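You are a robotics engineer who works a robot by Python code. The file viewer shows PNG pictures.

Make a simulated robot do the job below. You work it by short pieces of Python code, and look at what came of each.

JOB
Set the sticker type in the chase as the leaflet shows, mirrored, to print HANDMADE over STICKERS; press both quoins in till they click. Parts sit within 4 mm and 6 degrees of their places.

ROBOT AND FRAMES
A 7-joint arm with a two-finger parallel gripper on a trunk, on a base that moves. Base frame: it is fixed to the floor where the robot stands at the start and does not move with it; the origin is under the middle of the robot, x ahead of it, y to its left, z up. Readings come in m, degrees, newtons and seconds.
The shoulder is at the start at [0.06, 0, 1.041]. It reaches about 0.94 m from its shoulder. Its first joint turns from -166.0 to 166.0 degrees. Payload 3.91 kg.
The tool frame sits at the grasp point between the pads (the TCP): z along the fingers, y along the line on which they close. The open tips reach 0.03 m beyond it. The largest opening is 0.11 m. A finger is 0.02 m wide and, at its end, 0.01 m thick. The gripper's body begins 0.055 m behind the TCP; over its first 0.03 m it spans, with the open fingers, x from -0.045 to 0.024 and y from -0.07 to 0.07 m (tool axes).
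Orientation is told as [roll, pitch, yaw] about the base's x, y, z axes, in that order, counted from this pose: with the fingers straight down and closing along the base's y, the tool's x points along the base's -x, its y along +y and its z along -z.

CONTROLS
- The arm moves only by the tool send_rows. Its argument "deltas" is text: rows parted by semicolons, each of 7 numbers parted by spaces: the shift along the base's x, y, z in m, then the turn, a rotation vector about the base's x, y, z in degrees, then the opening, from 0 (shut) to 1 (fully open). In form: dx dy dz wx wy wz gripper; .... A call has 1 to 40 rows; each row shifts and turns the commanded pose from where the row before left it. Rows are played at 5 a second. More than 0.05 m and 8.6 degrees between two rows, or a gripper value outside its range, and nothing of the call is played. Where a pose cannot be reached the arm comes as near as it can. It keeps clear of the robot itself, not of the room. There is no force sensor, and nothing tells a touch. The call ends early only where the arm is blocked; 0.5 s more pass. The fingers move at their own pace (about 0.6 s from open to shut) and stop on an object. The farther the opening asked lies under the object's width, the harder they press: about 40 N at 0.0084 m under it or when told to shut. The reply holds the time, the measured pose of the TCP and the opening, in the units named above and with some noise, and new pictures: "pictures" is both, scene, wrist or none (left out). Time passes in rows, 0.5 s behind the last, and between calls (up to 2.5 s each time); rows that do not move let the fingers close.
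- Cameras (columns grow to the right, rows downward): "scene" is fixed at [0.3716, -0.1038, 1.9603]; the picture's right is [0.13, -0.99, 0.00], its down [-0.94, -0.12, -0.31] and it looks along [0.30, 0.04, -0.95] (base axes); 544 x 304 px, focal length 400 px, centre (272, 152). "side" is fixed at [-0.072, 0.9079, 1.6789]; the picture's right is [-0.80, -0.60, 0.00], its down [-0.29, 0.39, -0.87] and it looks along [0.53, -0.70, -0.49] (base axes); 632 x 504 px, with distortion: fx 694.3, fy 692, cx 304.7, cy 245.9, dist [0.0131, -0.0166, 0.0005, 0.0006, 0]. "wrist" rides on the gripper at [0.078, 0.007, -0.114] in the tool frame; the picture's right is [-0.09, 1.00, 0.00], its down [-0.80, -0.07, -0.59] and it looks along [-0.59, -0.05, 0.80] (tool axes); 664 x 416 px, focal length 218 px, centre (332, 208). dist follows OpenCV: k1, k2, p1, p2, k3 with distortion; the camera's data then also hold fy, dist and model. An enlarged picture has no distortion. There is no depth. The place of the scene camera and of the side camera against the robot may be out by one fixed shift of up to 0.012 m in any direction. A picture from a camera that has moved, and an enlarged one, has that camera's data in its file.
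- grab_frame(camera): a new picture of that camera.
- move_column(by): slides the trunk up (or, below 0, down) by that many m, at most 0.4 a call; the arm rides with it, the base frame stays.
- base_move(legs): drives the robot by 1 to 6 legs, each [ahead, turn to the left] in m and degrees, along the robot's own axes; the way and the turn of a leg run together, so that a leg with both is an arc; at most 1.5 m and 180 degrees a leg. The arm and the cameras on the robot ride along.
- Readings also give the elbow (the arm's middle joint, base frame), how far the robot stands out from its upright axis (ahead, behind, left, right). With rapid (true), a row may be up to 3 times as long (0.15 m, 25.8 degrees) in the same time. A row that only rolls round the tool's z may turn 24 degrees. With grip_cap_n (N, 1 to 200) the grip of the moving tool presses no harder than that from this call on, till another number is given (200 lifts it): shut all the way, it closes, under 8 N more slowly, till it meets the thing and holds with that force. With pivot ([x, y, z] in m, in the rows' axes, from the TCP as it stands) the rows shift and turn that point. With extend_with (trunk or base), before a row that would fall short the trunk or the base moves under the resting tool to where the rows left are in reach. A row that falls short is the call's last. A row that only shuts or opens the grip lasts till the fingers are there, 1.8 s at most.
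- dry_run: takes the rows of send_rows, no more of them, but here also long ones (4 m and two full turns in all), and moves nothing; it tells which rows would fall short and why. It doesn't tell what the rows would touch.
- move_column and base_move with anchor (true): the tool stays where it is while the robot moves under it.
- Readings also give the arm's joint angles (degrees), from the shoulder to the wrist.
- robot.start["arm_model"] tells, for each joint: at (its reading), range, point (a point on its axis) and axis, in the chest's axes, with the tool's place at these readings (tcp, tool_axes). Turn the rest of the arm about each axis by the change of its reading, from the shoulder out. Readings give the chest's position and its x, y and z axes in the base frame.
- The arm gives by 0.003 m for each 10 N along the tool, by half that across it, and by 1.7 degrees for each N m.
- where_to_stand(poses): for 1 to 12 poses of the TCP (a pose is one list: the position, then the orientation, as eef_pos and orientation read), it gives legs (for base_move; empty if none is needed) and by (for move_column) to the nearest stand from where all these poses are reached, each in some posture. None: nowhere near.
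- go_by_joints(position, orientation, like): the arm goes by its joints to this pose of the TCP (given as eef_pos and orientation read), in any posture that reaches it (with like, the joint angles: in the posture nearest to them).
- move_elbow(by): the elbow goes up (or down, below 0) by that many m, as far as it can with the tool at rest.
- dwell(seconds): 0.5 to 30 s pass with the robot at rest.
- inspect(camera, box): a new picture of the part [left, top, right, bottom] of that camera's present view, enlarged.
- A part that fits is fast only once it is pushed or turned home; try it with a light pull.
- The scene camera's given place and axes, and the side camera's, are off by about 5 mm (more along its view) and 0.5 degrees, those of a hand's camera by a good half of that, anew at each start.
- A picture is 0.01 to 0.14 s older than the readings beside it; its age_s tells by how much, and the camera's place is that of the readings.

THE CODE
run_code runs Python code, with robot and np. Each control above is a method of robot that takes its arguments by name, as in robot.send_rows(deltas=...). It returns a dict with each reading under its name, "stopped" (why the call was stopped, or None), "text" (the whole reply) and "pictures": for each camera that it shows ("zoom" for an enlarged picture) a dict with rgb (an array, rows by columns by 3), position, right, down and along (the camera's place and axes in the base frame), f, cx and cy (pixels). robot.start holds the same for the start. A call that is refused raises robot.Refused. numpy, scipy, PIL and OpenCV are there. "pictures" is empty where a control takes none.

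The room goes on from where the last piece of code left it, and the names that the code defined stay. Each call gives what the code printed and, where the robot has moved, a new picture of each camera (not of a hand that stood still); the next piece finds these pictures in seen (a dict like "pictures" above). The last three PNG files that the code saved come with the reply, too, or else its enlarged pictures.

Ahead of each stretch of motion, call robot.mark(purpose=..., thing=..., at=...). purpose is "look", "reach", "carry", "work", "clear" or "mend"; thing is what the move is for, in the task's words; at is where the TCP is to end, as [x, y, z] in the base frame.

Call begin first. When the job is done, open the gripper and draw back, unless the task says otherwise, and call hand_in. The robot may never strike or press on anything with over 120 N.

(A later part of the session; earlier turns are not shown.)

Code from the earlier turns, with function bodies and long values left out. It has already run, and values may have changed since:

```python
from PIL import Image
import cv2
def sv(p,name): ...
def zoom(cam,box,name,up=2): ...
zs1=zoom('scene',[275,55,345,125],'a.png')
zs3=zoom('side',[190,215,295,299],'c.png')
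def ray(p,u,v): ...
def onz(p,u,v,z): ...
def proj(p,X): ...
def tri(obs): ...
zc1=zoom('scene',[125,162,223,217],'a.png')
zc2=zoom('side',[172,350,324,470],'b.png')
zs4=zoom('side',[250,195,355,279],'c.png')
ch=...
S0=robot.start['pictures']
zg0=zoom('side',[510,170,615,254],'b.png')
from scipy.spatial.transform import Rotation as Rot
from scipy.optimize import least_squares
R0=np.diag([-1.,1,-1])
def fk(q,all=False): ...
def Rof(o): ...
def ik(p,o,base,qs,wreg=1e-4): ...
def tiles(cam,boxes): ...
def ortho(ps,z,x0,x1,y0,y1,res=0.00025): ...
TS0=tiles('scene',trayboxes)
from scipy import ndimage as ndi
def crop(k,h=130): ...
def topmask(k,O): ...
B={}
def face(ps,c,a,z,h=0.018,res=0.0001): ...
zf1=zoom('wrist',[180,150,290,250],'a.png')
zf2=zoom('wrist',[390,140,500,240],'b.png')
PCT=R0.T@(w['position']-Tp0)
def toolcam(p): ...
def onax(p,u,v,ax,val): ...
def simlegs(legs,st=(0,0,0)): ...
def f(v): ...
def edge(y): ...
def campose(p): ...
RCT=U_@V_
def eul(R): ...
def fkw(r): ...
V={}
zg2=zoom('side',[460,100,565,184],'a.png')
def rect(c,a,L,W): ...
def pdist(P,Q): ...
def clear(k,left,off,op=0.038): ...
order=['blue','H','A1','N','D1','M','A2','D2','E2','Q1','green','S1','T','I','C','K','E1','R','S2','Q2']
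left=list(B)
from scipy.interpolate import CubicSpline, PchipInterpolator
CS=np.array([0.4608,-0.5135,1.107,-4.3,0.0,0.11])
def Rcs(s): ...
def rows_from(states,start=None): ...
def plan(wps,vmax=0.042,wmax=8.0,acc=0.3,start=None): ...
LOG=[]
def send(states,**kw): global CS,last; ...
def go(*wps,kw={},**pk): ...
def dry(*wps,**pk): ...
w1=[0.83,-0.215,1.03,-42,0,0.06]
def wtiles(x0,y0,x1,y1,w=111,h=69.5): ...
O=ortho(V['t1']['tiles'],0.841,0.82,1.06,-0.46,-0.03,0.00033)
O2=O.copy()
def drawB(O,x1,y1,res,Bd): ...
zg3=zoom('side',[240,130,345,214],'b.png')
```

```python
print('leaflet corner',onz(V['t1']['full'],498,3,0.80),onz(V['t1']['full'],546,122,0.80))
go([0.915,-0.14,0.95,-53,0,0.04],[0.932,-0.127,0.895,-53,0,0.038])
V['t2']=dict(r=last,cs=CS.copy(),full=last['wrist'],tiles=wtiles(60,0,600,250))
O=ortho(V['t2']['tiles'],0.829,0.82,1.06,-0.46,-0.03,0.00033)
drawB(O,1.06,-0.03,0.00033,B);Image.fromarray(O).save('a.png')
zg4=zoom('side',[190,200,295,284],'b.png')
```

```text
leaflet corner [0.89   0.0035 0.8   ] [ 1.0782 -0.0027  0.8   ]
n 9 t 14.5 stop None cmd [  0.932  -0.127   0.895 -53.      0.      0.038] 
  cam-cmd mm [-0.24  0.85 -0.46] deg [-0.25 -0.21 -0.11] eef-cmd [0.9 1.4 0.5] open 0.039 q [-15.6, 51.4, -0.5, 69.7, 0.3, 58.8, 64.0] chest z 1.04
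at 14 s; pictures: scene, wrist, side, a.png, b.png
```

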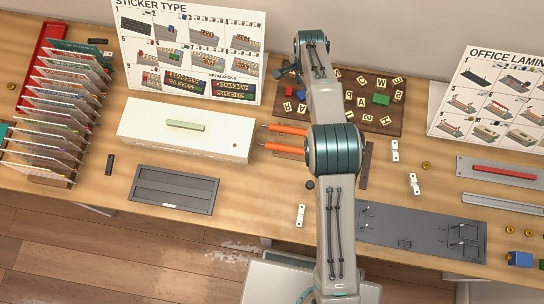

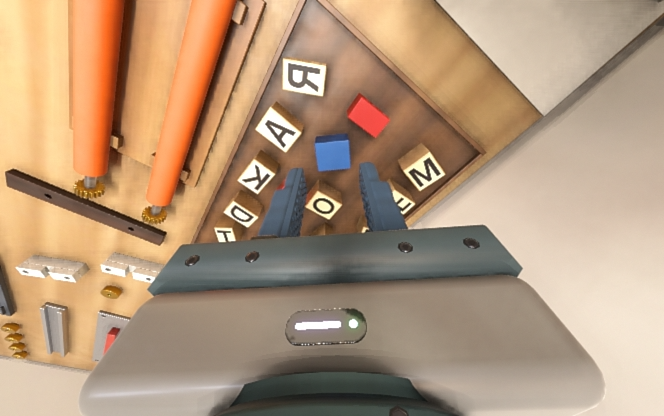

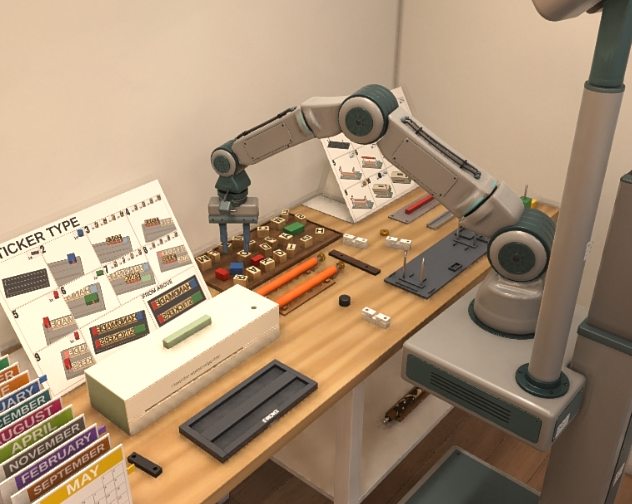

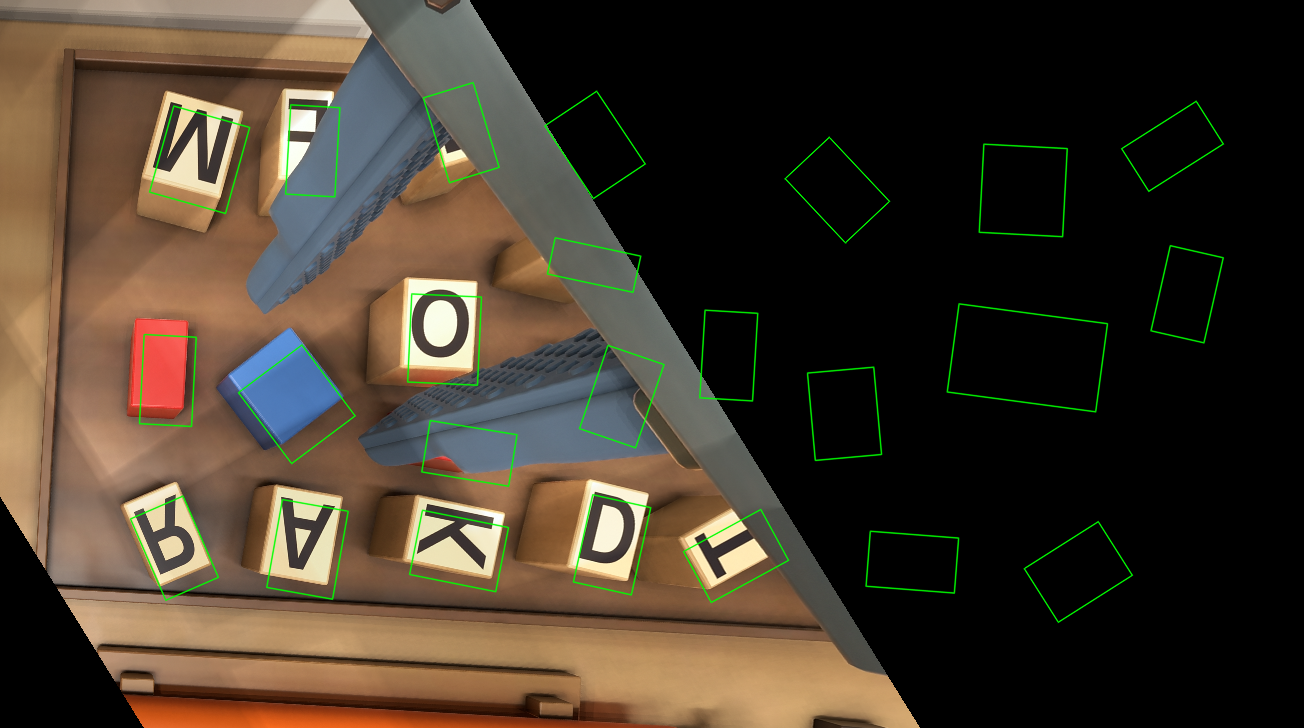

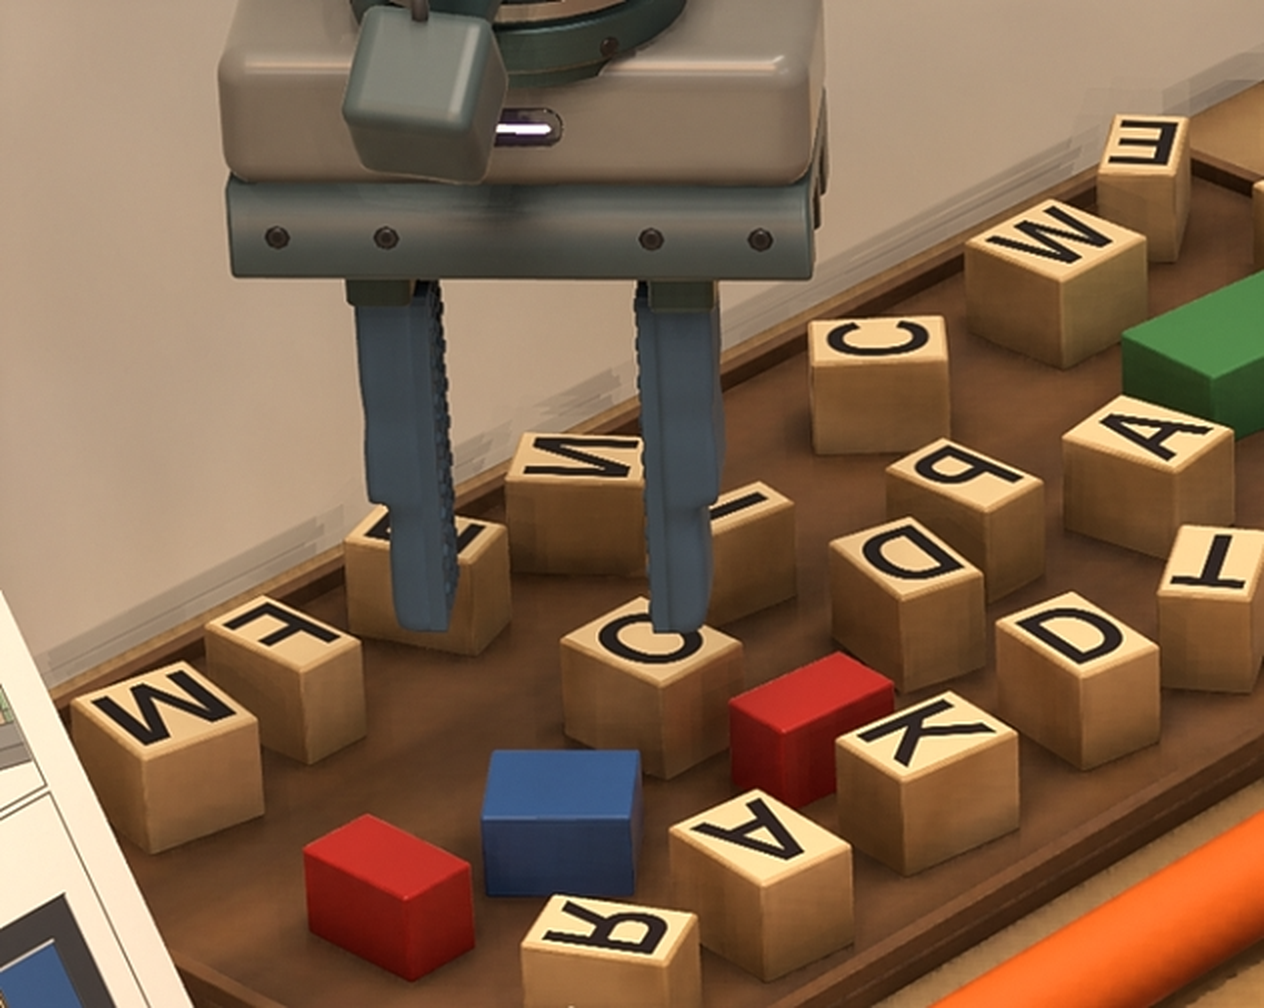

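```python
zf3=robot.inspect(camera='wrist',box=[275,150,386,219.5])['pictures']['zoom']
zsc1=robot.inspect(camera='wrist',box=[165,225,276,294.5])['pictures']['zoom']
zsc2=robot.inspect(camera='wrist',box=[385,210,496,279.5])['pictures']['zoom']
Image.fromarray(zf3['rgb']).resize((1328,832),Image.LANCZOS).save('a.png')
def mosaic(ps,box,s=6):
    # resample tiles of one camera pose into one virtual picture
    p=dict(ps[0]);f0,c0=(218.0,(332,208))
    p.update(f=f0*s,cx=(c0[0]-box[0])*s,cy=(c0[1]-box[1])*s)
    W,H=int((box[2]-box[0])*s),int((box[3]-box[1])*s)
    U,Vv=np.meshgrid(np.arange(W)+.5,np.arange(H)+.5);acc=np.zeros((H,W,3));wt=np.zeros((H,W))
    for t in ps:
        u=((U-p['cx'])/p['f']*t['f']+t['cx']-.5).astype(np.float32);v=((Vv-p['cy'])/p['f']*t['f']+t['cy']-.5).astype(np.float32)
        h,w_=t['rgb'].shape[:2];m=np.clip(np.minimum(np.minimum(u-1,w_-2-u),np.minimum(v-1,h-2-v)),0,15)
        if m.max()==0: continue
        acc+=cv2.remap(t['rgb'],u,v,cv2.INTER_CUBIC)*m[...,None];wt+=m
    p['rgb']=(acc/np.maximum(wt,1e-6)[...,None]).astype(np.uint8);return p
zf4=mosaic(V['t1']['tiles'],[275,150,386,219.5],12);sv(zf4,'b.png')
Image.fromarray(np.hstack([zsc1['rgb'],zsc2['rgb']])).save('c.png')
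```

```text
at 14 s; pictures: a.png, b.png, c.png
```

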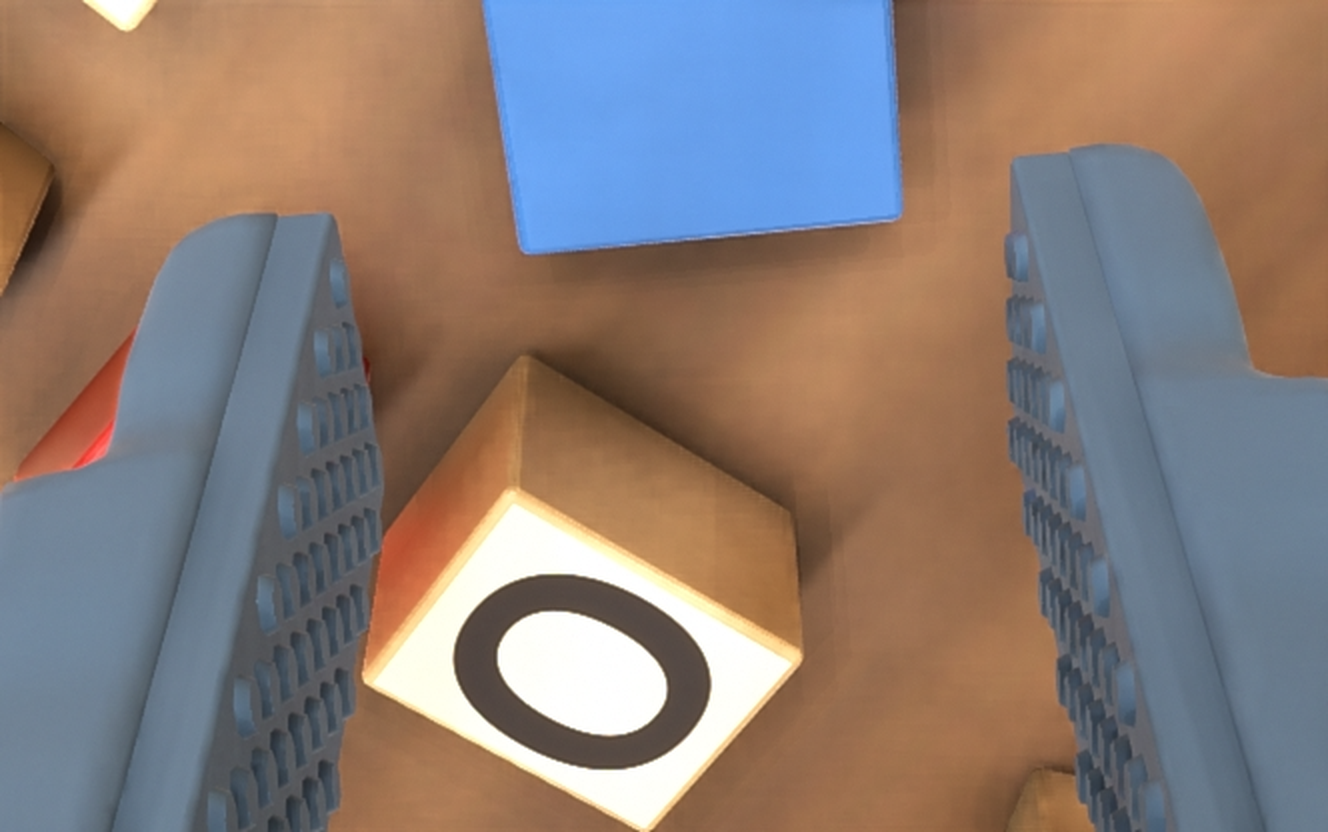

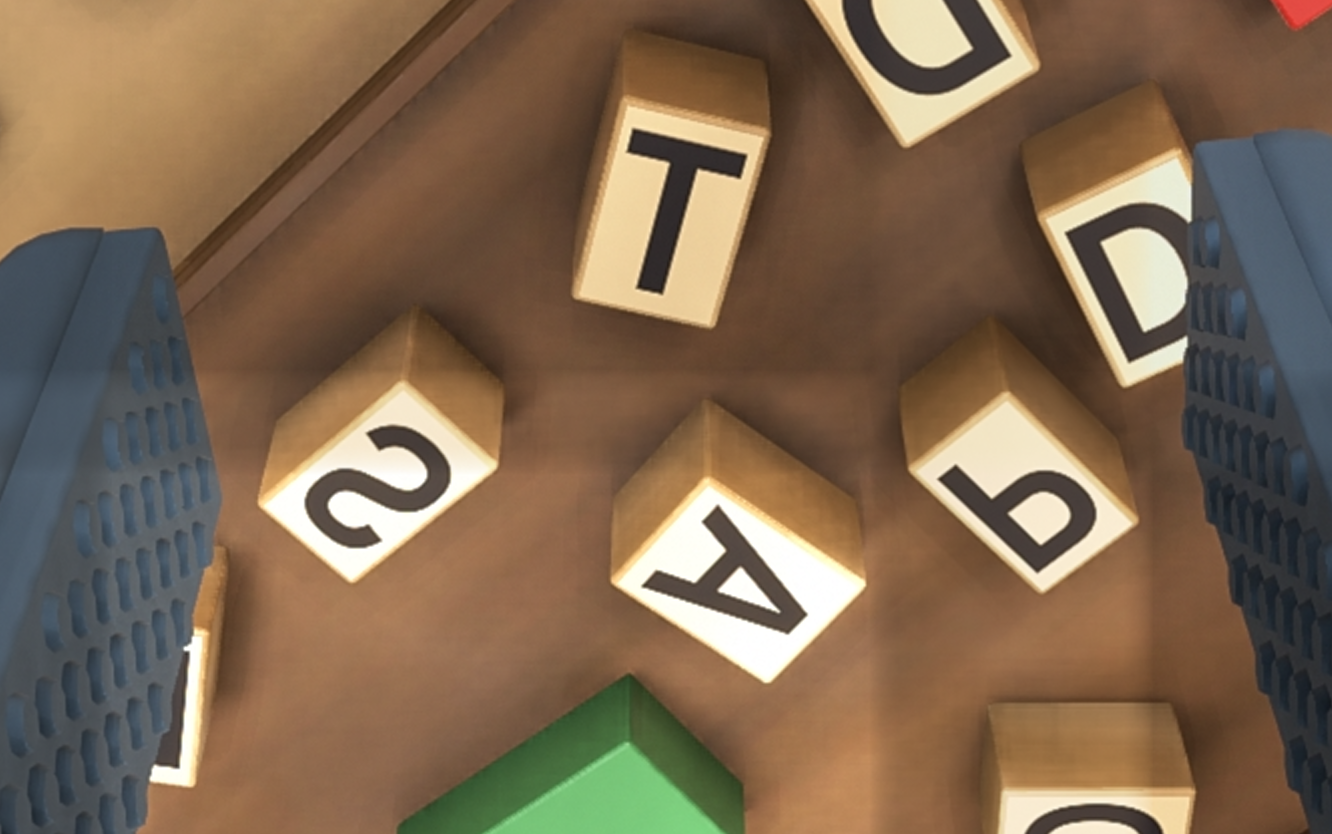

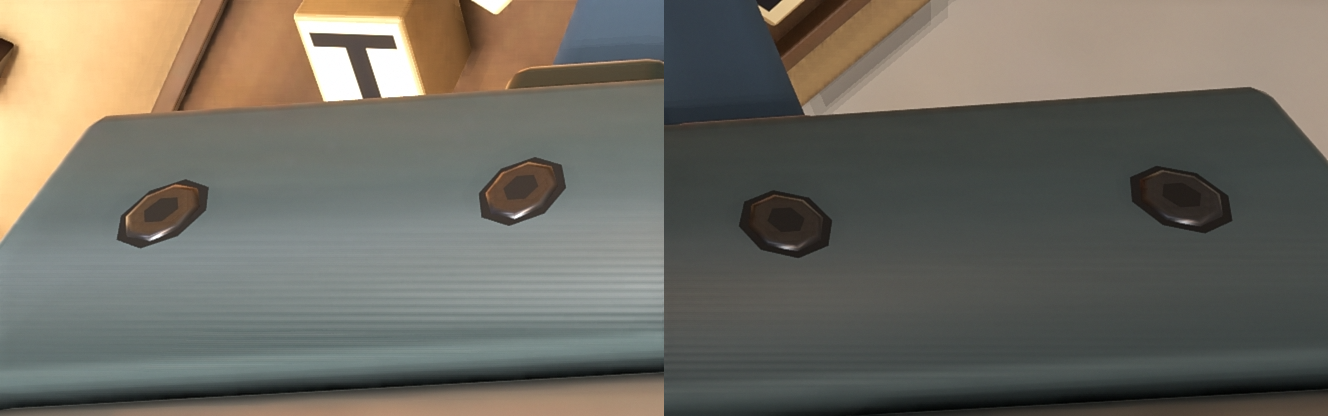

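```python
def nrm(p,u,v): return np.array([(u-p['cx'])/p['f'],(v-p['cy'])/p['f']])
def camRt(p):
    R=np.stack([p['right'],p['down'],p['along']],1);U,_,Vt=np.linalg.svd(R);return np.array(p['position'],float),U@Vt
def withpose(p,pos,R):
    q=dict(p);q.update(position=pos,right=R[:,0],down=R[:,1],along=R[:,2]);return q
LET=[k for k in B if k not in('Q1','Q2','blue','green')]
def glyph(ps,c,a,z,W,show=None):
    res=0.0001;h=0.022
    im=face(ps,c,a,z,h,res).astype(float);g=im[...,1]
    bright=(g>150)&(im[...,0]>175)&(im[...,0]>=im[...,2])
    fill=ndi.binary_fill_holes(ndi.binary_closing(bright,iterations=2));lab,n=ndi.label(fill)
    n0=g.shape[0]//2
    if lab[n0,n0]==0: return None
    m=lab==lab[n0,n0];ar=m.sum()*res*res
    if not(0.8<ar/(0.0295*W)<1.5): return None
    hi=np.median(g[m&bright]);dk=m&(g<110);dk=ndi.binary_opening(dk,iterations=2);l2,n2=ndi.label(dk)
    if n2==0: return None
    dk=l2==(np.argmax(np.bincount(l2.ravel())[1:])+1);lo=np.median(g[dk])
    wgt=ndi.binary_dilation(dk,iterations=5)&m&(g<(hi+lo)/2)
    ii,jj=np.nonzero(wgt);aa=np.radians(a);u=np.array([np.cos(aa),np.sin(aa),0]);v=np.array([-u[1],u[0],0])
    X=np.array([c[0],c[1],z])+(h-ii.mean()*res)*u+(h-jj.mean()*res)*v
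    return X,wgt.sum()*res*res*1e6
OBS=[]  # (view,point,norm xy,sigma)
views={'scene':TS0,'side':[zs3,zs4],'t1':V['t1']['tiles'],'t2':V['t2']['tiles']}
guess={'scene':(0.841,(0,0)),'t1':(0.829,(0.003,0.002)),'t2':(0.829,(0.005,0.002)),'side':(0.829,(-0.012,0.0))}
for vn,ps in views.items():
    z,sh=guess[vn];out=[]
    for k in LET:
        if vn=='side': continue
        r_=glyph(ps,B[k]['c']+sh,B[k]['a'],z,B[k]['W'])
        if r_ is None: continue
        uv=proj(ps[0],r_[0]);OBS.append((vn,k,nrm(ps[0],*uv),0.25/ps[0]['f']));out.append('%s %.0f'%(k,r_[1]))
    print(vn,out)
O=ortho([zs3,zs4],0.829,0.82,1.06,-0.46,-0.03,0.00033)
drawB(O,1.06,-0.03,0.00033,B);Image.fromarray(O).save('a.png')
```

```text
scene ['M 300', 'F 142', 'E1 176', 'N 225', 'C 151', 'W 255', 'E2 176', 'S1 161', 'I 90', 'O 202', 'P 164', 'D1 198', 'A1 173', 'R 190', 'A2 174', 'K 188', 'D2 199', 'T 123', 'S2 161', 'H 214']
side []
t1 ['M 302', 'F 141', 'E1 173', 'C 148', 'O 201', 'P 162', 'A1 169', 'R 192', 'A2 174', 'K 190', 'D2 200', 'T 122', 'S2 159']
t2 ['M 306', 'O 205', 'R 195', 'A2 176', 'K 192', 'D2 202']
at 14 s; pictures: a.png
```

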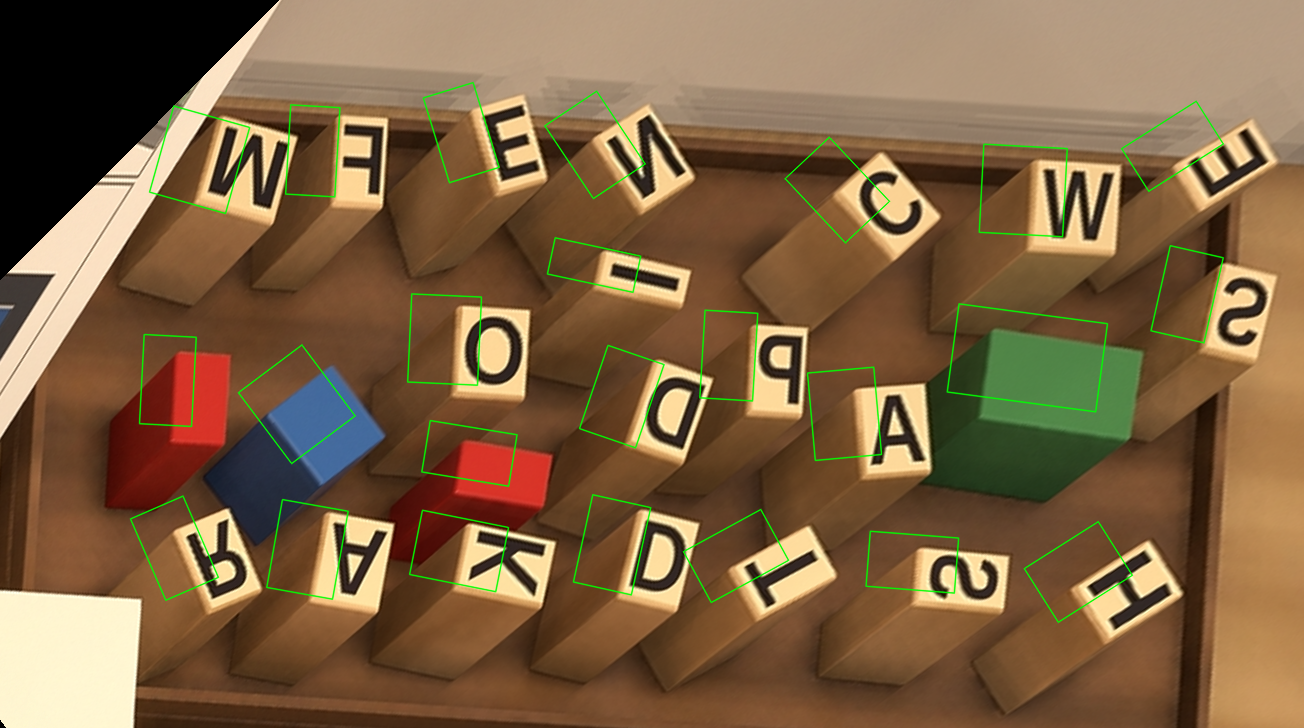

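```python
out=[]
for k in LET:
    r_=glyph([zs3,zs4],B[k]['c']+(-0.005,-0.0165),B[k]['a'],0.829,B[k]['W'])
    if r_ is None: continue
    uv=proj(zs3,r_[0]);OBS.append(('side',k,nrm(zs3,*uv),0.3/zs3['f']));out.append('%s %.0f'%(k,r_[1]))
print(out)
for k,(a,b) in ch.items():
    OBS.append(('scene','ch'+k,nrm(zc1,a[0]/2,a[1]/2),1/zc1['f']));OBS.append(('side','ch'+k,nrm(zc2,b[0]/2,b[1]/2),1/zc2['f']))
POSE={'s0':campose(S0['wrist']),'b1':campose(V['b1']['full']),'t1':campose(V['t1']['full']),'t2':campose(V['t2']['full'])}
OPEN={'s0':0.11,'b1':0.11,'t1':0.0597,'t2':0.039}
# hand features: (camera,pose,feature,side,norm,sigma)
HO=[]
def ho(cam,pose,feat,s,p,u,v,sc=2,sig=0.7): HO.append((cam,pose,feat,s,nrm(p,u/sc,v/sc),sig/p['f']*(2/sc if sc!=2 and p['f']>2000 and cam=='w' else 1)))
ho('w','s0','seam',-1,zf1,785,182);ho('w','s0','seam',1,zf2,421,153);ho('w','s0','cn',-1,zf1,823,181);ho('w','s0','cn',1,zf2,378,158);ho('w','s0','cf',-1,zf1,886,368,sig=1.5);ho('w','s0','cf',1,zf2,349,355,sig=1.5)
ho('w','t1','seam',-1,zf4,104,229,1);ho('w','t1','seam',1,zf4,1254,138,1);ho('w','t1','cn',-1,zf4,161,228,1);ho('w','t1','cn',1,zf4,1195,142,1)
ho('w','t2','seam',-1,zf3,277,213);ho('w','t2','seam',1,zf3,1069,152);ho('w','t2','cn',-1,zf3,333,214);ho('w','t2','cn',1,zf3,1012,157)
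ho('w','t2','so',-1,zsc1,161,210,1);ho('w','t2','si',-1,zsc1,520.5,187,1);ho('w','t2','si',1,zsc2,786-664,219,1);ho('w','t2','so',1,zsc2,1182-664,195,1)
for pose,p,pts in [('s0',zg0,[(808,373),(857,323),(972,208),(1017,161)]),('b1',zg2,[(605,377),(660,347),(791,277),(842,249)]),('t1',zg3,[(401,418),(514,410),(786,391),(897,383)]),('t2',zg4,[(277,238),(386,238),(651,239),(761,240)])]:
    for (f_,s),(u,v) in zip([('so',1),('si',1),('si',-1),('so',-1)],pts): ho('side',pose,f_,s,p,u,v,sig=0.6)
ho('side','s0','cn',-1,zg0,827,675,sig=1);ho('side','s0','cf',-1,zg0,701,641,sig=1);ho('side','b1','cn',-1,zg2,724,696,sig=1);ho('side','b1','cf',-1,zg2,628,670,sig=1)
ho('side','t1','cn',1,zg3,481,848,sig=1);ho('side','t1','cn',-1,zg3,802,822,sig=1);ho('side','t2','cn',1,zg4,447,631,sig=1);ho('side','t2','cn',-1,zg4,654,632,sig=1)
FIX={'scene':camRt(TS0[0]),'side':camRt(zs3)}
def rv(x): return Rot.from_rotvec(x).as_matrix()
class Par:
    def __init__(s): s.ix={};s.x=[];s.sig=[]
    def add(s,n,x,sig):
        x=np.atleast_1d(np.array(x,float));s.ix[n]=slice(len(s.x),len(s.x)+len(x));s.x+=list(x);s.sig+=list(np.broadcast_to(sig,x.shape))
D=np.pi/180
def solveBA(posesig=(0.0005,0.08*D)):
    global SOL
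    P=Par()
    P.add('mount',np.zeros(6),[0.003]*3+[0.35*D]*3)
    for c in FIX:P.add(c,np.zeros(6),[0.012]*3+[0.6*D]*3)
    for v in POSE:P.add(v,np.zeros(6),[posesig[0]]*3+[posesig[1]]*3);P.add('op'+v,0,0.0004 if OPEN.get(v,0)<0.1 else 0.0001)
    P.add('zg',0.829,0.1);P.add('zc',0.812,0.1)
    pts=sorted({o[1] for o in OBS})
    for k in pts:
        if k in B:P.add('p'+k,B[k]['c'],0.1)
        elif k[:2]=='ch':P.add('p'+k,onz(zc1,*np.array(ch[k[2:]][0])/2,0.812)[:2],0.1)
        else:P.add('p'+k,PINIT[k],0.1)
    P.add('hand',[0.025,-0.064,0.0445,0.0245,0.0007,0.004,0.01,0.03,0.01],[0.003,0.01,0.01,0.01,0.0005,0.003,0.0002,0.0001,0.0004])
    x0=np.array(P.x);sg=np.array(P.sig)
    def unpack(x):
        g=lambda n:x[P.ix[n]]
        m=g('mount');Mp=PCT+m[:3];MR=rv(m[3:])@RCT
        T={v:(POSE[v][0]+g(v)[:3],rv(g(v)[3:])@POSE[v][1]) for v in POSE}
        C={c:(FIX[c][0]+g(c)[:3],rv(g(c)[3:])@FIX[c][1]) for c in FIX}
        for v in POSE:C[v]=(T[v][0]+T[v][1]@Mp,T[v][1]@MR)
        X={k:(np.r_[g('p'+k),g('zg')] if k in B else np.r_[g('p'+k),g('zc')] if k[:2]=='ch' else g('p'+k)) for k in pts}
        return g,Mp,MR,T,C,X
    def f(y):
        x=x0+y*sg;g,Mp,MR,T,C,X=unpack(x);r=[y]
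        for v,k,n,s in OBS:
            c=C[v][1].T@(X[k]-C[v][0]);r.append((c[:2]/c[2]-n)/s)
        h=g('hand')
        for cam,v,ft,s,n,sig in HO:
            o=(OPEN[v]+g('op'+v)[0])/2
            Xt={'so':(h[0],s*h[2],h[1]),'si':(h[0],s*h[3],h[1]),'cn':(h[6],s*(o+h[4]),h[7]),'cf':(-h[6],s*(o+h[4]),h[7]),'seam':(h[8],s*(o+h[5]),h[7])}[ft]
            Xw=T[v][0]+T[v][1]@np.array(Xt);cc=C[v] if cam=='w' else C[cam]
            c=cc[1].T@(Xw-cc[0]);r.append((c[:2]/c[2]-n)/sig)
        return np.concatenate(r)
    r=least_squares(f,np.zeros(len(x0)),loss='soft_l1',f_scale=2,x_scale='jac')
    x=x0+r.x*sg;g,Mp,MR,T,C,X=unpack(x);sd_=np.sqrt(np.diag(np.linalg.inv(r.jac.T@r.jac)))*sg
    un=np.array([1e3]*3+[1/D]*3)
    for n in ['mount',*FIX,*POSE]: print(n,(g(n)*un).round(2),'+-',(sd_[P.ix[n]]*un).round(2))
    print('zg',g('zg'),sd_[P.ix['zg']],'zc',g('zc'),sd_[P.ix['zc']],'hand',g('hand'),'op',[round(g('op'+v)[0]*1e3,2) for v in POSE])
    e=r.fun[len(x0):].reshape(-1,2);vs=np.array([o[0] for o in OBS]+['H'+o[0] for o in HO])
    print({v:round(float(np.sqrt((e[vs==v]**2).mean())),2) for v in dict.fromkeys(vs)})
    SOL=dict(Mp=Mp,MR=MR,T=T,C=C,X=X,zg=g('zg')[0],zc=g('zc')[0],e=e,vs=vs)
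PINIT={}
solveBA()
```

```text
['M 304', 'F 143', 'E1 173', 'N 223', 'C 151', 'W 255', 'E2 168', 'S1 162', 'I 91', 'O 202', 'P 165', 'D1 200', 'A1 173', 'R 191', 'A2 175', 'K 190', 'D2 200', 'T 123', 'S2 161', 'H 217']
mount [-1.02 -1.75  1.41 -0.19  0.15 -0.07] +- [0.22 0.06 0.27 0.02 0.07 0.03]
scene [  2.84   1.92 -12.91  -0.06  -0.05   0.05] +- [1.71 1.97 1.49 0.09 0.09 0.06]
side [ 3.58  1.39 -7.43 -0.02 -0.08  0.52] +- [1.36 1.4  1.   0.03 0.03 0.05]
s0 [-0.36 -0.07 -0.04  0.    0.   -0.  ] +- [0.42 0.48 0.37 0.07 0.07 0.07]
b1 [ 0.1   0.16 -0.27  0.01  0.02 -0.01] +- [0.37 0.48 0.34 0.07 0.07 0.07]
t1 [ 0.53 -0.03 -0.   -0.03 -0.01  0.05] +- [0.35 0.35 0.31 0.05 0.05 0.05]
t2 [-0.25 -0.07  0.35  0.04 -0.01 -0.04] +- [0.41 0.37 0.35 0.05 0.05 0.05]
zg [0.8288] [0.0004] zc [0.8152] [0.0005] hand [ 0.0234 -0.064   0.0459  0.0252  0.0009  0.0043  0.0097  0.03    0.0099] op [np.float64(0.02), np.float64(-0.0), np.float64(0.09), np.float64(-0.3)]
{np.str_('scene'): 0.3, np.str_('t1'): 0.3, np.str_('t2'): 0.33, np.str_('side'): 0.32, np.str_('Hw'): 0.62, np.str_('Hside'): 0.36}
at 14 s; pictures: none, as the robot has not moved
```

```python
def cor(ps,v): return [withpose(p,*SOL['C'][v]) for p in ps]
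def fitrects(ps,keys,zf):
    out={}
    for k in keys:
        b=B[k];z=zf(k);res=0.0001;h=0.034
        im=face(ps,b['c'],b['a'],z,h,res)
        m=ndi.binary_fill_holes(ndi.binary_closing(topmask(k,im),iterations=3));lab,n=ndi.label(m);n0=len(m)//2
        ii,jj=np.nonzero(lab==lab[n0,n0]);Pl=np.stack([h-ii*res,h-jj*res],-1)[::3];best=None
        for a in np.radians(np.arange(-4,4,0.05)):
            u=np.array([np.cos(a),np.sin(a)]);v=np.array([-u[1],u[0]])
            pu=np.percentile(Pl@u,[1,99]);pv=np.percentile(Pl@v,[1,99]);ar=np.ptp(pu)*np.ptp(pv)
            if best is None or ar<best[0]: best=(ar,a,u*pu.mean()+v*pv.mean(),np.ptp(pu)/.98,np.ptp(pv)/.98)
        aa=np.radians(b['a']);Rz=np.array([[np.cos(aa),-np.sin(aa)],[np.sin(aa),np.cos(aa)]])
        out[k]=dict(c=b['c']+Rz@best[2],a=b['a']+np.degrees(best[1]),L=best[3],W=best[4])
    return out
s3=cor([zs3],'side')[0];s1=cor([zs1],'scene')[0];c2=cor([zc2],'side')[0];c1=cor([zc1],'scene')[0]
for k,a,b in [('blue',(531,353),(490,571)),('blue',(488,294),(490,571)),('blue',(425,340),(482,638)),('blue',(467,393),(640,638)),('blue',(531,353),(639,571)),('red',(346,269),(305,666)),('red',(393,274),(367,635)),('red',(381,346),(470,684)),('red',(332,341),(408,717))]:
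    X,e=tri([(s1,a[0]/2,a[1]/2),(s3,b[0]/2,b[1]/2)]); print(k,X,np.array(e))
def vheight(p,top,bot,ztop):
    X=onz(p,top[0]/2,top[1]/2,ztop);zz=np.linspace(ztop-0.04,ztop,4001);uv=proj(p,np.c_[np.tile(X[:2],(4001,1)),zz]);i=np.argmin(np.linalg.norm(uv-np.array(bot)/2,axis=1));return round(ztop-zz[i],4)
print('h red',vheight(s3,(408,717),(412,799),0.824),'h letter',vheight(s3,(143,578),(153,672),0.8285),vheight(s3,(903,600),(906,694),0.8285),vheight(s3,(762,704),(766,800),0.8285))
print('chase',vheight(c2,(418,895),(423,948),0.8152),vheight(c2,(418,895),(421,927),0.8152),'depth',vheight(c2,(857,123),(857,149),0.8152),vheight(c2,(1034,224),(1034,251),0.8152))
for k in ch: print(k,SOL['X']['ch'+k])
zt=lambda k:0.8285 if k in LET else 0.8238
Bs=fitrects(cor(TS0,'scene'),list(B),zt)
for k in B: B[k]=Bs[k]
Bw=fitrects(cor(V['t1']['tiles'],'t1'),['M','F','E1','C','O','P','A1','R','A2','K','D2','T','S2'],zt)
for k in B: print(k,Bs[k]['c'],'%.1f L %.1f W %.1f'%(Bs[k]['a'],Bs[k]['L']*1e3,Bs[k]['W']*1e3), '' if k not in Bw else ('| %s %.1f L %.1f W %.1f'%(((Bw[k]['c']-Bs[k]['c'])*1e3).round(2),Bw[k]['a']-Bs[k]['a'],Bw[k]['L']*1e3,Bw[k]['W']*1e3)))
im=np.hstack([face(ps,B['blue']['c'],B['blue']['a'],0.8238,0.022) for ps in (cor(V['t1']['tiles'],'t1'),cor(V['t2']['tiles'],'t2'),cor([zs3],'side'))])
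for i in range(3): cv2.rectangle(im,(440*i+220-135,220-150),(440*i+220+135,220+150),(0,255,0),1)
Image.fromarray(im).save('a.png')
```

```text
blue [ 0.9487 -0.1399  0.8143] [0.0129 0.0129]
blue [ 0.9527 -0.1277  0.824 ] [0.0003 0.0003]
blue [ 0.9331 -0.1066  0.8247] [0.002 0.002]
blue [ 0.9112 -0.1249  0.8253] [0.001 0.001]
blue [ 0.9302 -0.1459  0.8241] [0.0009 0.0009]
red [ 0.9549 -0.0764  0.8256] [0. 0.]
red [ 0.9551 -0.0935  0.8247] [0.0005 0.0005]
red [ 0.9264 -0.0925  0.8245] [0.0005 0.0005]
red [ 0.9259 -0.0748  0.8254] [0.0002 0.0002]
h red 0.0189 h letter 0.022 0.0219 0.022
chase 0.0145 0.0087 depth 0.0077 0.0079
BL [0.6519 0.3292 0.8152]
BR [0.6384 0.085  0.8152]
FR [0.5299 0.0907 0.8152]
FL [0.5434 0.335  0.8152]
c1BL [0.6404 0.3178 0.8152]
c1BR [0.6281 0.097  0.8152]
c1FR [0.5974 0.0996 0.8152]
c1FL [0.6088 0.3195 0.8152]
c2BL [0.5844 0.3208 0.8152]
c2BR [0.5728 0.1005 0.8152]
c2FR [0.5412 0.1021 0.8152]
c2FL [0.5529 0.3227 0.8152]
M [ 1.0113 -0.0944] 164.3 L 29.5 W 26.0 | [0.04 0.04] 1.2 L 29.4 W 25.6
F [ 1.0143 -0.1317] -3.3 L 29.5 W 16.2 | [-0.15  0.01] -0.0 L 29.7 W 16.3
E1 [ 1.0204 -0.1807] -162.9 L 29.3 W 17.1 | [-0.3   0.12] 0.0 L 29.7 W 17.6
N [ 1.0164 -0.2249] 33.4 L 28.9 W 20.6 
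C [ 1.0016 -0.3049] -135.7 L 29.0 W 19.9 | [-0.29  0.  ] -1.8 L 29.3 W 20.7
W [ 1.0016 -0.3663] -3.3 L 29.1 W 27.5 
E2 [ 1.0162 -0.4155] -57.6 L 29.2 W 16.6 
S1 [ 0.9674 -0.4204] 167.8 L 28.8 W 17.9 
I [ 0.9767 -0.2246] 78.1 L 28.9 W 12.2 
O [ 0.9521 -0.1753] -2.9 L 29.1 W 23.0 | [-0.09  0.03] 0.6 L 29.6 W 23.6
P [ 0.9469 -0.2691] -3.4 L 29.0 W 17.4 | [-0.04  0.16] 0.6 L 29.5 W 18.0
D1 [ 0.9333 -0.2338] -18.7 L 29.0 W 19.5 
A1 [ 0.9277 -0.3073] 5.1 L 29.0 W 21.9 | [-0.17  0.19] -0.0 L 29.9 W 23.1
R [ 0.883  -0.0861] -156.5 L 29.2 W 18.9 | [ 0.04 -0.09] 0.0 L 29.4 W 19.0
A2 [ 0.8827 -0.1301] 169.9 L 29.5 W 22.0 | [-0.    0.01] 0.3 L 29.6 W 22.4
K [ 0.8823 -0.1801] 78.7 L 29.0 W 21.6 | [0.02 0.1 ] -0.0 L 29.2 W 21.8
D2 [ 0.8844 -0.2306] 167.5 L 29.5 W 19.6 | [0.05 0.07] -0.7 L 29.5 W 19.5
T [ 0.8807 -0.2715] 118.6 L 29.1 W 19.1 | [-0.02 -0.07] -0.0 L 28.9 W 18.7
S2 [ 0.8787 -0.3297] -94.4 L 29.2 W 18.2 | [-0.06 -0.09] -0.0 L 29.8 W 18.9
H [ 0.8756 -0.3846] 122.4 L 29.0 W 20.9 
Q1 [ 0.9408 -0.0838] -3.0 L 29.6 W 17.2 
Q2 [ 0.9167 -0.1839] 80.7 L 29.2 W 17.2 
blue [ 0.933  -0.1266] 38.8 L 29.4 W 26.3 
green [ 0.9487 -0.3688] -7.4 L 29.5 W 49.6
at 14 s; pictures: a.png
```

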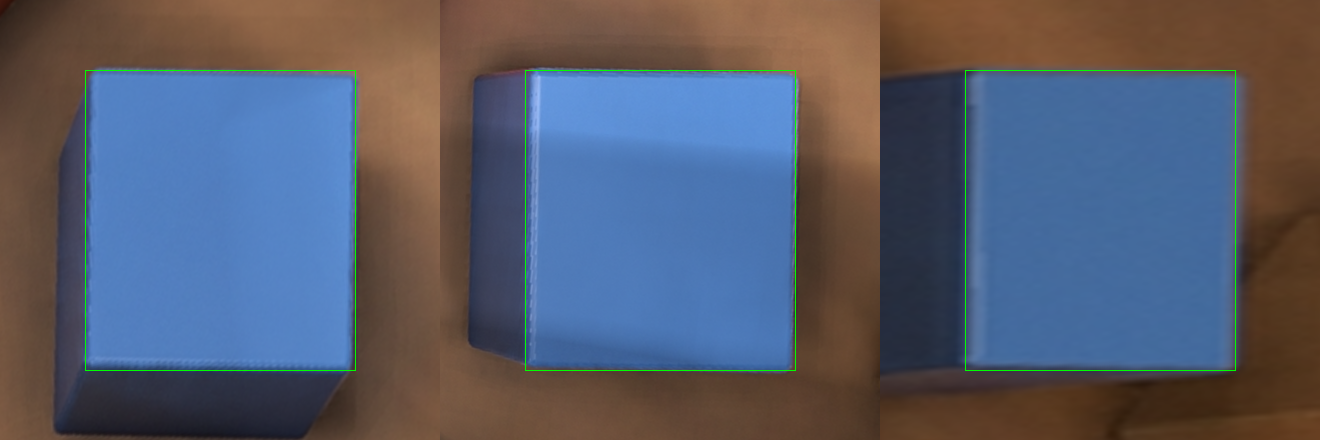

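```python
def sample(p,uv):
    if 'f32' not in p: p['f32']=cv2.GaussianBlur(p['rgb'].astype(np.float32),(0,0),0.7)
    sh=uv.shape[:-1];u=(uv-0.5).astype(np.float32).reshape(sh[0],-1,2)
    return cv2.remap(p['f32'],u[...,0],u[...,1],cv2.INTER_LINEAR,borderMode=cv2.BORDER_REPLICATE).reshape(sh+(3,))
def edgemeas(p,A,Bq,rng_m,n=None,sign=0,thr=2.0,along=3):
    # returns t along the segment, measured pixel, normal
    A=np.array(A);Bq=np.array(Bq);Lm=np.linalg.norm(Bq-A);n=n or max(3,int(Lm/0.002))
    t=(np.arange(n)+.5)/n;X=A+t[:,None]*(Bq-A);dep=(X-p['position'])@p['along']
    uv=proj(p,X);H,W=p['rgb'].shape[:2]
    a,b=proj(p,X[n//2]-1e-3*(Bq-A)/Lm),proj(p,X[n//2]+1e-3*(Bq-A)/Lm);d=(b-a)/np.linalg.norm(b-a);nn=np.array([-d[1],d[0]])
    R=max(2.5,rng_m*p['f']/np.median(dep))
    ok=(dep>0.02)&(uv[:,0]>R+4)&(uv[:,0]<W-R-4)&(uv[:,1]>R+4)&(uv[:,1]<H-R-4)
    if not ok.any(): return None
    t,uv=t[ok],uv[ok];s=np.arange(-R-1,R+1.01,0.25);al=np.arange(-along,along+1)
    pr=sample(p,uv[:,None,None,:]+s[None,:,None,None]*nn+al[None,None,:,None]*d).mean(2)
    g=(pr[:,4:]-pr[:,:-4]);ss=s[2:-2]
    gm=np.linalg.norm(g,axis=2) if sign==0 else np.clip(sign*g.sum(2),0,None)/1.7
    i=np.argmax(gm,1);good=(gm.max(1)>thr)&(i>0)&(i<len(ss)-1)
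    off=np.array([ (lambda lo,hi:(np.clip(gm[j,lo:hi]-0.6*gm[j,i[j]],0,None)@ss[lo:hi])/max(1e-9,np.clip(gm[j,lo:hi]-0.6*gm[j,i[j]],0,None).sum()))(max(0,i[j]-5),i[j]+6) for j in range(len(t))])
    return t[good],(uv+off[:,None]*nn)[good],nn
def edgefit(segf,x0,sig,ps,rngs=(0.0015,0.0007),segok=None,mask=None,fs=0.5):
    x=np.array(x0,float);x0=x.copy();sig=np.array(sig,float)
    for rg in rngs:
        S=segf(x);M=[]
        for ip,p in enumerate(ps):
            for i,sg in enumerate(S):
                if segok and not segok(p,i): continue
                m=edgemeas(p,sg[0],sg[1],rg,sign=sg[2] if len(sg)>2 else 0)
                if m is None: continue
                t,uv,nn=m
                if mask is not None and len(t): kk=mask(p,uv);t,uv=t[kk],uv[kk]
                if len(t): M.append((p,i,t,uv,nn))
        def f(y):
            S=segf(x0+y*sig);r=[y]
            for p,i,t,uv,nn in M:
                A,Bq=np.array(S[i][0]),np.array(S[i][1]);r.append(((proj(p,A+t[:,None]*(Bq-A))-uv)@nn)/fs)
            return np.concatenate(r)
        r=least_squares(f,(x-x0)/sig,loss='cauchy',f_scale=1.5);x=x0+r.x*sig
    e=r.fun[len(x):]*fs
    return x,dict(n=len(e),mad=float(np.median(abs(e))) if len(e) else 9,M=M,e=e)
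def topsegs(x,z,trim=0.0015):
    P=rect(x[:2],x[2],x[3],x[4]);out=[]
    for i in range(4):
        a,b=P[i],P[(i+1)%4];d=(b-a)/np.linalg.norm(b-a);out.append((np.r_[a+d*trim,z],np.r_[b-d*trim,z]))
    return out
zt=lambda k:0.8284 if k in LET else 0.8243
vis={'t1':['M','F','E1','C','O','P','A1','R','A2','K','D2','T','S2','Q1','Q2','blue','green'],'t2':['M','O','R','A2','K','D2','Q1','blue']}
PS={'scene':cor(TS0,'scene'),'side':cor([zs3,zs4],'side'),'t1':cor(V['t1']['tiles'],'t1'),'t2':cor(V['t2']['tiles'],'t2')}
for k in B:
    b=B[k];s=k.ljust(6);xs=[]
    for v in ('scene','side','t1','t2'):
        if v in vis and k not in vis[v]: continue
        x,i=edgefit(lambda x:topsegs(x,zt(k)),[*b['c'],b['a'],b['L'],b['W']],[.002,.002,3,.001,.001],PS[v],rngs=(0.0009,0.0006))
        s+=' |%s %5.1f %5.1f a%7.1f L%.1f W%.1f'%(v[:2],*((x[:2]-b['c'])*1e3),x[2],x[3]*1e3,x[4]*1e3);xs.append((v,x))
    b['fits']=dict(xs);print(s)
```

```text
M      |sc   0.2   0.0 a  165.0 L29.6 W26.2 |si   0.1   0.2 a  164.9 L30.2 W26.6 |t1   0.2   0.4 a  164.7 L29.7 W25.6 |t2   0.1  -0.0 a  164.7 L29.9 W26.9
F      |sc   0.1   0.0 a   -2.9 L29.6 W16.6 |si  -0.1   0.3 a   -2.8 L30.1 W16.7 |t1   0.0   0.0 a   -2.9 L29.8 W16.8
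E1     |sc   0.1  -0.1 a -163.0 L29.6 W17.4 |si  -0.1  -0.1 a -161.9 L29.6 W17.5 |t1  -0.1  -0.0 a -163.3 L29.8 W17.8
N      |sc  -0.1  -0.0 a   33.3 L29.4 W21.0 |si  -0.8   0.8 a   32.9 L29.2 W20.1
C      |sc  -0.0  -0.0 a -136.7 L29.5 W20.4 |si   0.0   0.2 a -136.9 L29.7 W21.4 |t1  -0.1   0.1 a -136.7 L29.6 W20.8
W      |sc   0.0   0.0 a   -3.0 L29.6 W28.1 |si  -0.0   0.0 a   -3.0 L29.9 W28.6
E2     |sc   0.0  -0.1 a  -57.5 L29.6 W17.2 |si  -1.0   1.0 a  -56.1 L27.6 W16.5
S1     |sc  -0.0  -0.0 a  167.4 L29.4 W18.4 |si   0.3   0.7 a  169.2 L29.7 W17.3
I      |sc  -0.0  -0.1 a   77.6 L29.3 W12.5 |si   0.5  -0.1 a   78.1 L29.7 W11.7
O      |sc  -0.0  -0.0 a   -2.5 L29.4 W23.4 |si  -0.1   0.2 a   -2.4 L29.9 W23.7 |t1  -0.1  -0.0 a   -3.0 L29.7 W23.9 |t2   0.0   0.2 a   -3.1 L29.9 W23.9
P      |sc  -0.0   0.0 a   -2.9 L29.3 W17.8 |si  -0.0   0.9 a   -2.3 L29.8 W16.7 |t1  -0.1   0.1 a   -2.8 L29.6 W18.2
D1     |sc  -0.0   0.0 a  -18.8 L29.4 W19.9 |si   0.2   0.9 a  -17.6 L29.9 W18.5
A1     |sc  -0.1   0.0 a    5.3 L29.5 W22.3 |si  -0.1  -0.0 a    6.0 L29.7 W22.8 |t1  -0.1   0.1 a    4.7 L29.8 W22.9
R      |sc  -0.0  -0.1 a -156.5 L29.5 W19.0 |si  -0.2   0.1 a -156.6 L29.7 W19.5 |t1  -0.1  -0.1 a -156.8 L29.7 W19.2 |t2   0.5   0.1 a -157.1 L29.2 W19.2
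A2     |sc   0.1  -0.0 a  170.2 L29.6 W22.3 |si  -0.0   0.2 a  170.3 L30.1 W22.8 |t1   0.2   0.4 a  170.1 L29.7 W21.9 |t2   0.1  -0.6 a  170.0 L29.8 W21.6
K      |sc  -0.0  -0.0 a   78.9 L29.4 W21.9 |si  -1.0   0.3 a   78.8 L29.7 W21.0 |t1   0.5  -0.2 a   78.4 L29.9 W21.1 |t2   0.6   0.0 a   78.3 L29.9 W21.3
D2     |sc   0.0  -0.1 a  166.7 L29.6 W19.9 |si  -0.0   0.2 a  166.8 L30.2 W20.2 |t1   0.1  -0.1 a  166.5 L29.7 W20.3 |t2   0.2   0.3 a  166.4 L29.8 W20.6
T      |sc  -0.0  -0.0 a  119.1 L29.4 W19.4 |si  -0.1   0.1 a  119.2 L30.1 W19.5 |t1   0.0   0.1 a  119.0 L29.7 W19.7
S2     |sc   0.0  -0.0 a  -94.4 L29.4 W18.3 |si  -0.0  -0.0 a  -94.4 L29.9 W18.8 |t1   0.0  -0.1 a  -95.0 L29.7 W18.7
H      |sc  -0.1   0.1 a  122.8 L29.3 W21.2 |si  -0.0   0.1 a  122.4 L30.2 W21.3
Q1     |sc  -0.3  -0.1 a   -2.7 L29.6 W17.7 |si   0.3  -0.9 a   -2.9 L30.0 W17.8 |t1  -0.1   0.1 a   -2.9 L29.5 W17.7 |t2  -0.2  -0.2 a   -3.2 L29.6 W18.0
Q2     |sc  -0.1   0.0 a   80.9 L29.7 W17.6 |si   0.3  -0.8 a   81.0 L29.8 W18.0 |t1  -0.1  -0.0 a   80.7 L30.1 W17.7
blue   |sc  -0.2  -0.0 a   37.8 L29.5 W26.4 |si  -0.4   0.4 a   37.7 L29.6 W27.0 |t1  -0.1  -0.1 a   37.7 L29.6 W26.5 |t2   0.1  -0.0 a   37.7 L29.8 W26.4
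green  |sc  -0.2   0.1 a   -8.1 L29.6 W49.9 |si  -0.4   0.4 a   -8.0 L30.0 W50.2 |t1  -0.2   0.1 a   -8.1 L29.8 W50.1
at 14 s; pictures: none, as the robot has not moved
```

```python
for k,b in B.items():
    x=b['fits']['scene'];b.update(c=x[:2].copy(),a=x[2],L=0.030,W=x[4]+0.0005)
    if 't1' in b['fits']: b['a']=(x[2]+b['fits']['t1'][2])/2
Tp,TR=SOL['T']['t2'];off=Tp-CS[:3];print(off*1e3,Rot.from_matrix(TR@Rcs(CS).T).as_rotvec(degrees=True))
b=B['blue'];tg=np.r_[b['c'],0.8458]-off
robot.mark(purpose='reach',thing='blue spacer',at=list(map(float,tg)))
psi=b['a']-90+0.15
st=plan([[*tg[:2],0.875,psi,0,0.038],[*tg,psi,0,0.038]],acc=0.15)
st+= [st[-1].copy()]+[np.r_[st[-1][:5],0.025]]*2
send(st)
V['g1']=dict(r=last,cs=CS.copy(),full=last['wrist'],tiles=wtiles(170,0,500,235))
sv(mosaic(V['g1']['tiles'],[225,100,445,238]),'a.png')
```

```text
[-0.4899  0.7819 -0.1038] [-0.2054 -0.2221 -0.155 ]
n 9 t 16.6 stop None cmd [  0.9333  -0.1274   0.8459 -52.0969   0.       0.025 ] 
  cam-cmd mm [-1.33  0.4   0.53] deg [-0.32 -0.09 -0.06] eef-cmd [-0.4  0.6  1. ] open 0.029 q [-15.4, 55.4, -0.4, 70.3, 0.2, 54.2, 62.8] chest z 1.04
at 17 s; pictures: scene, wrist, side, a.png
```

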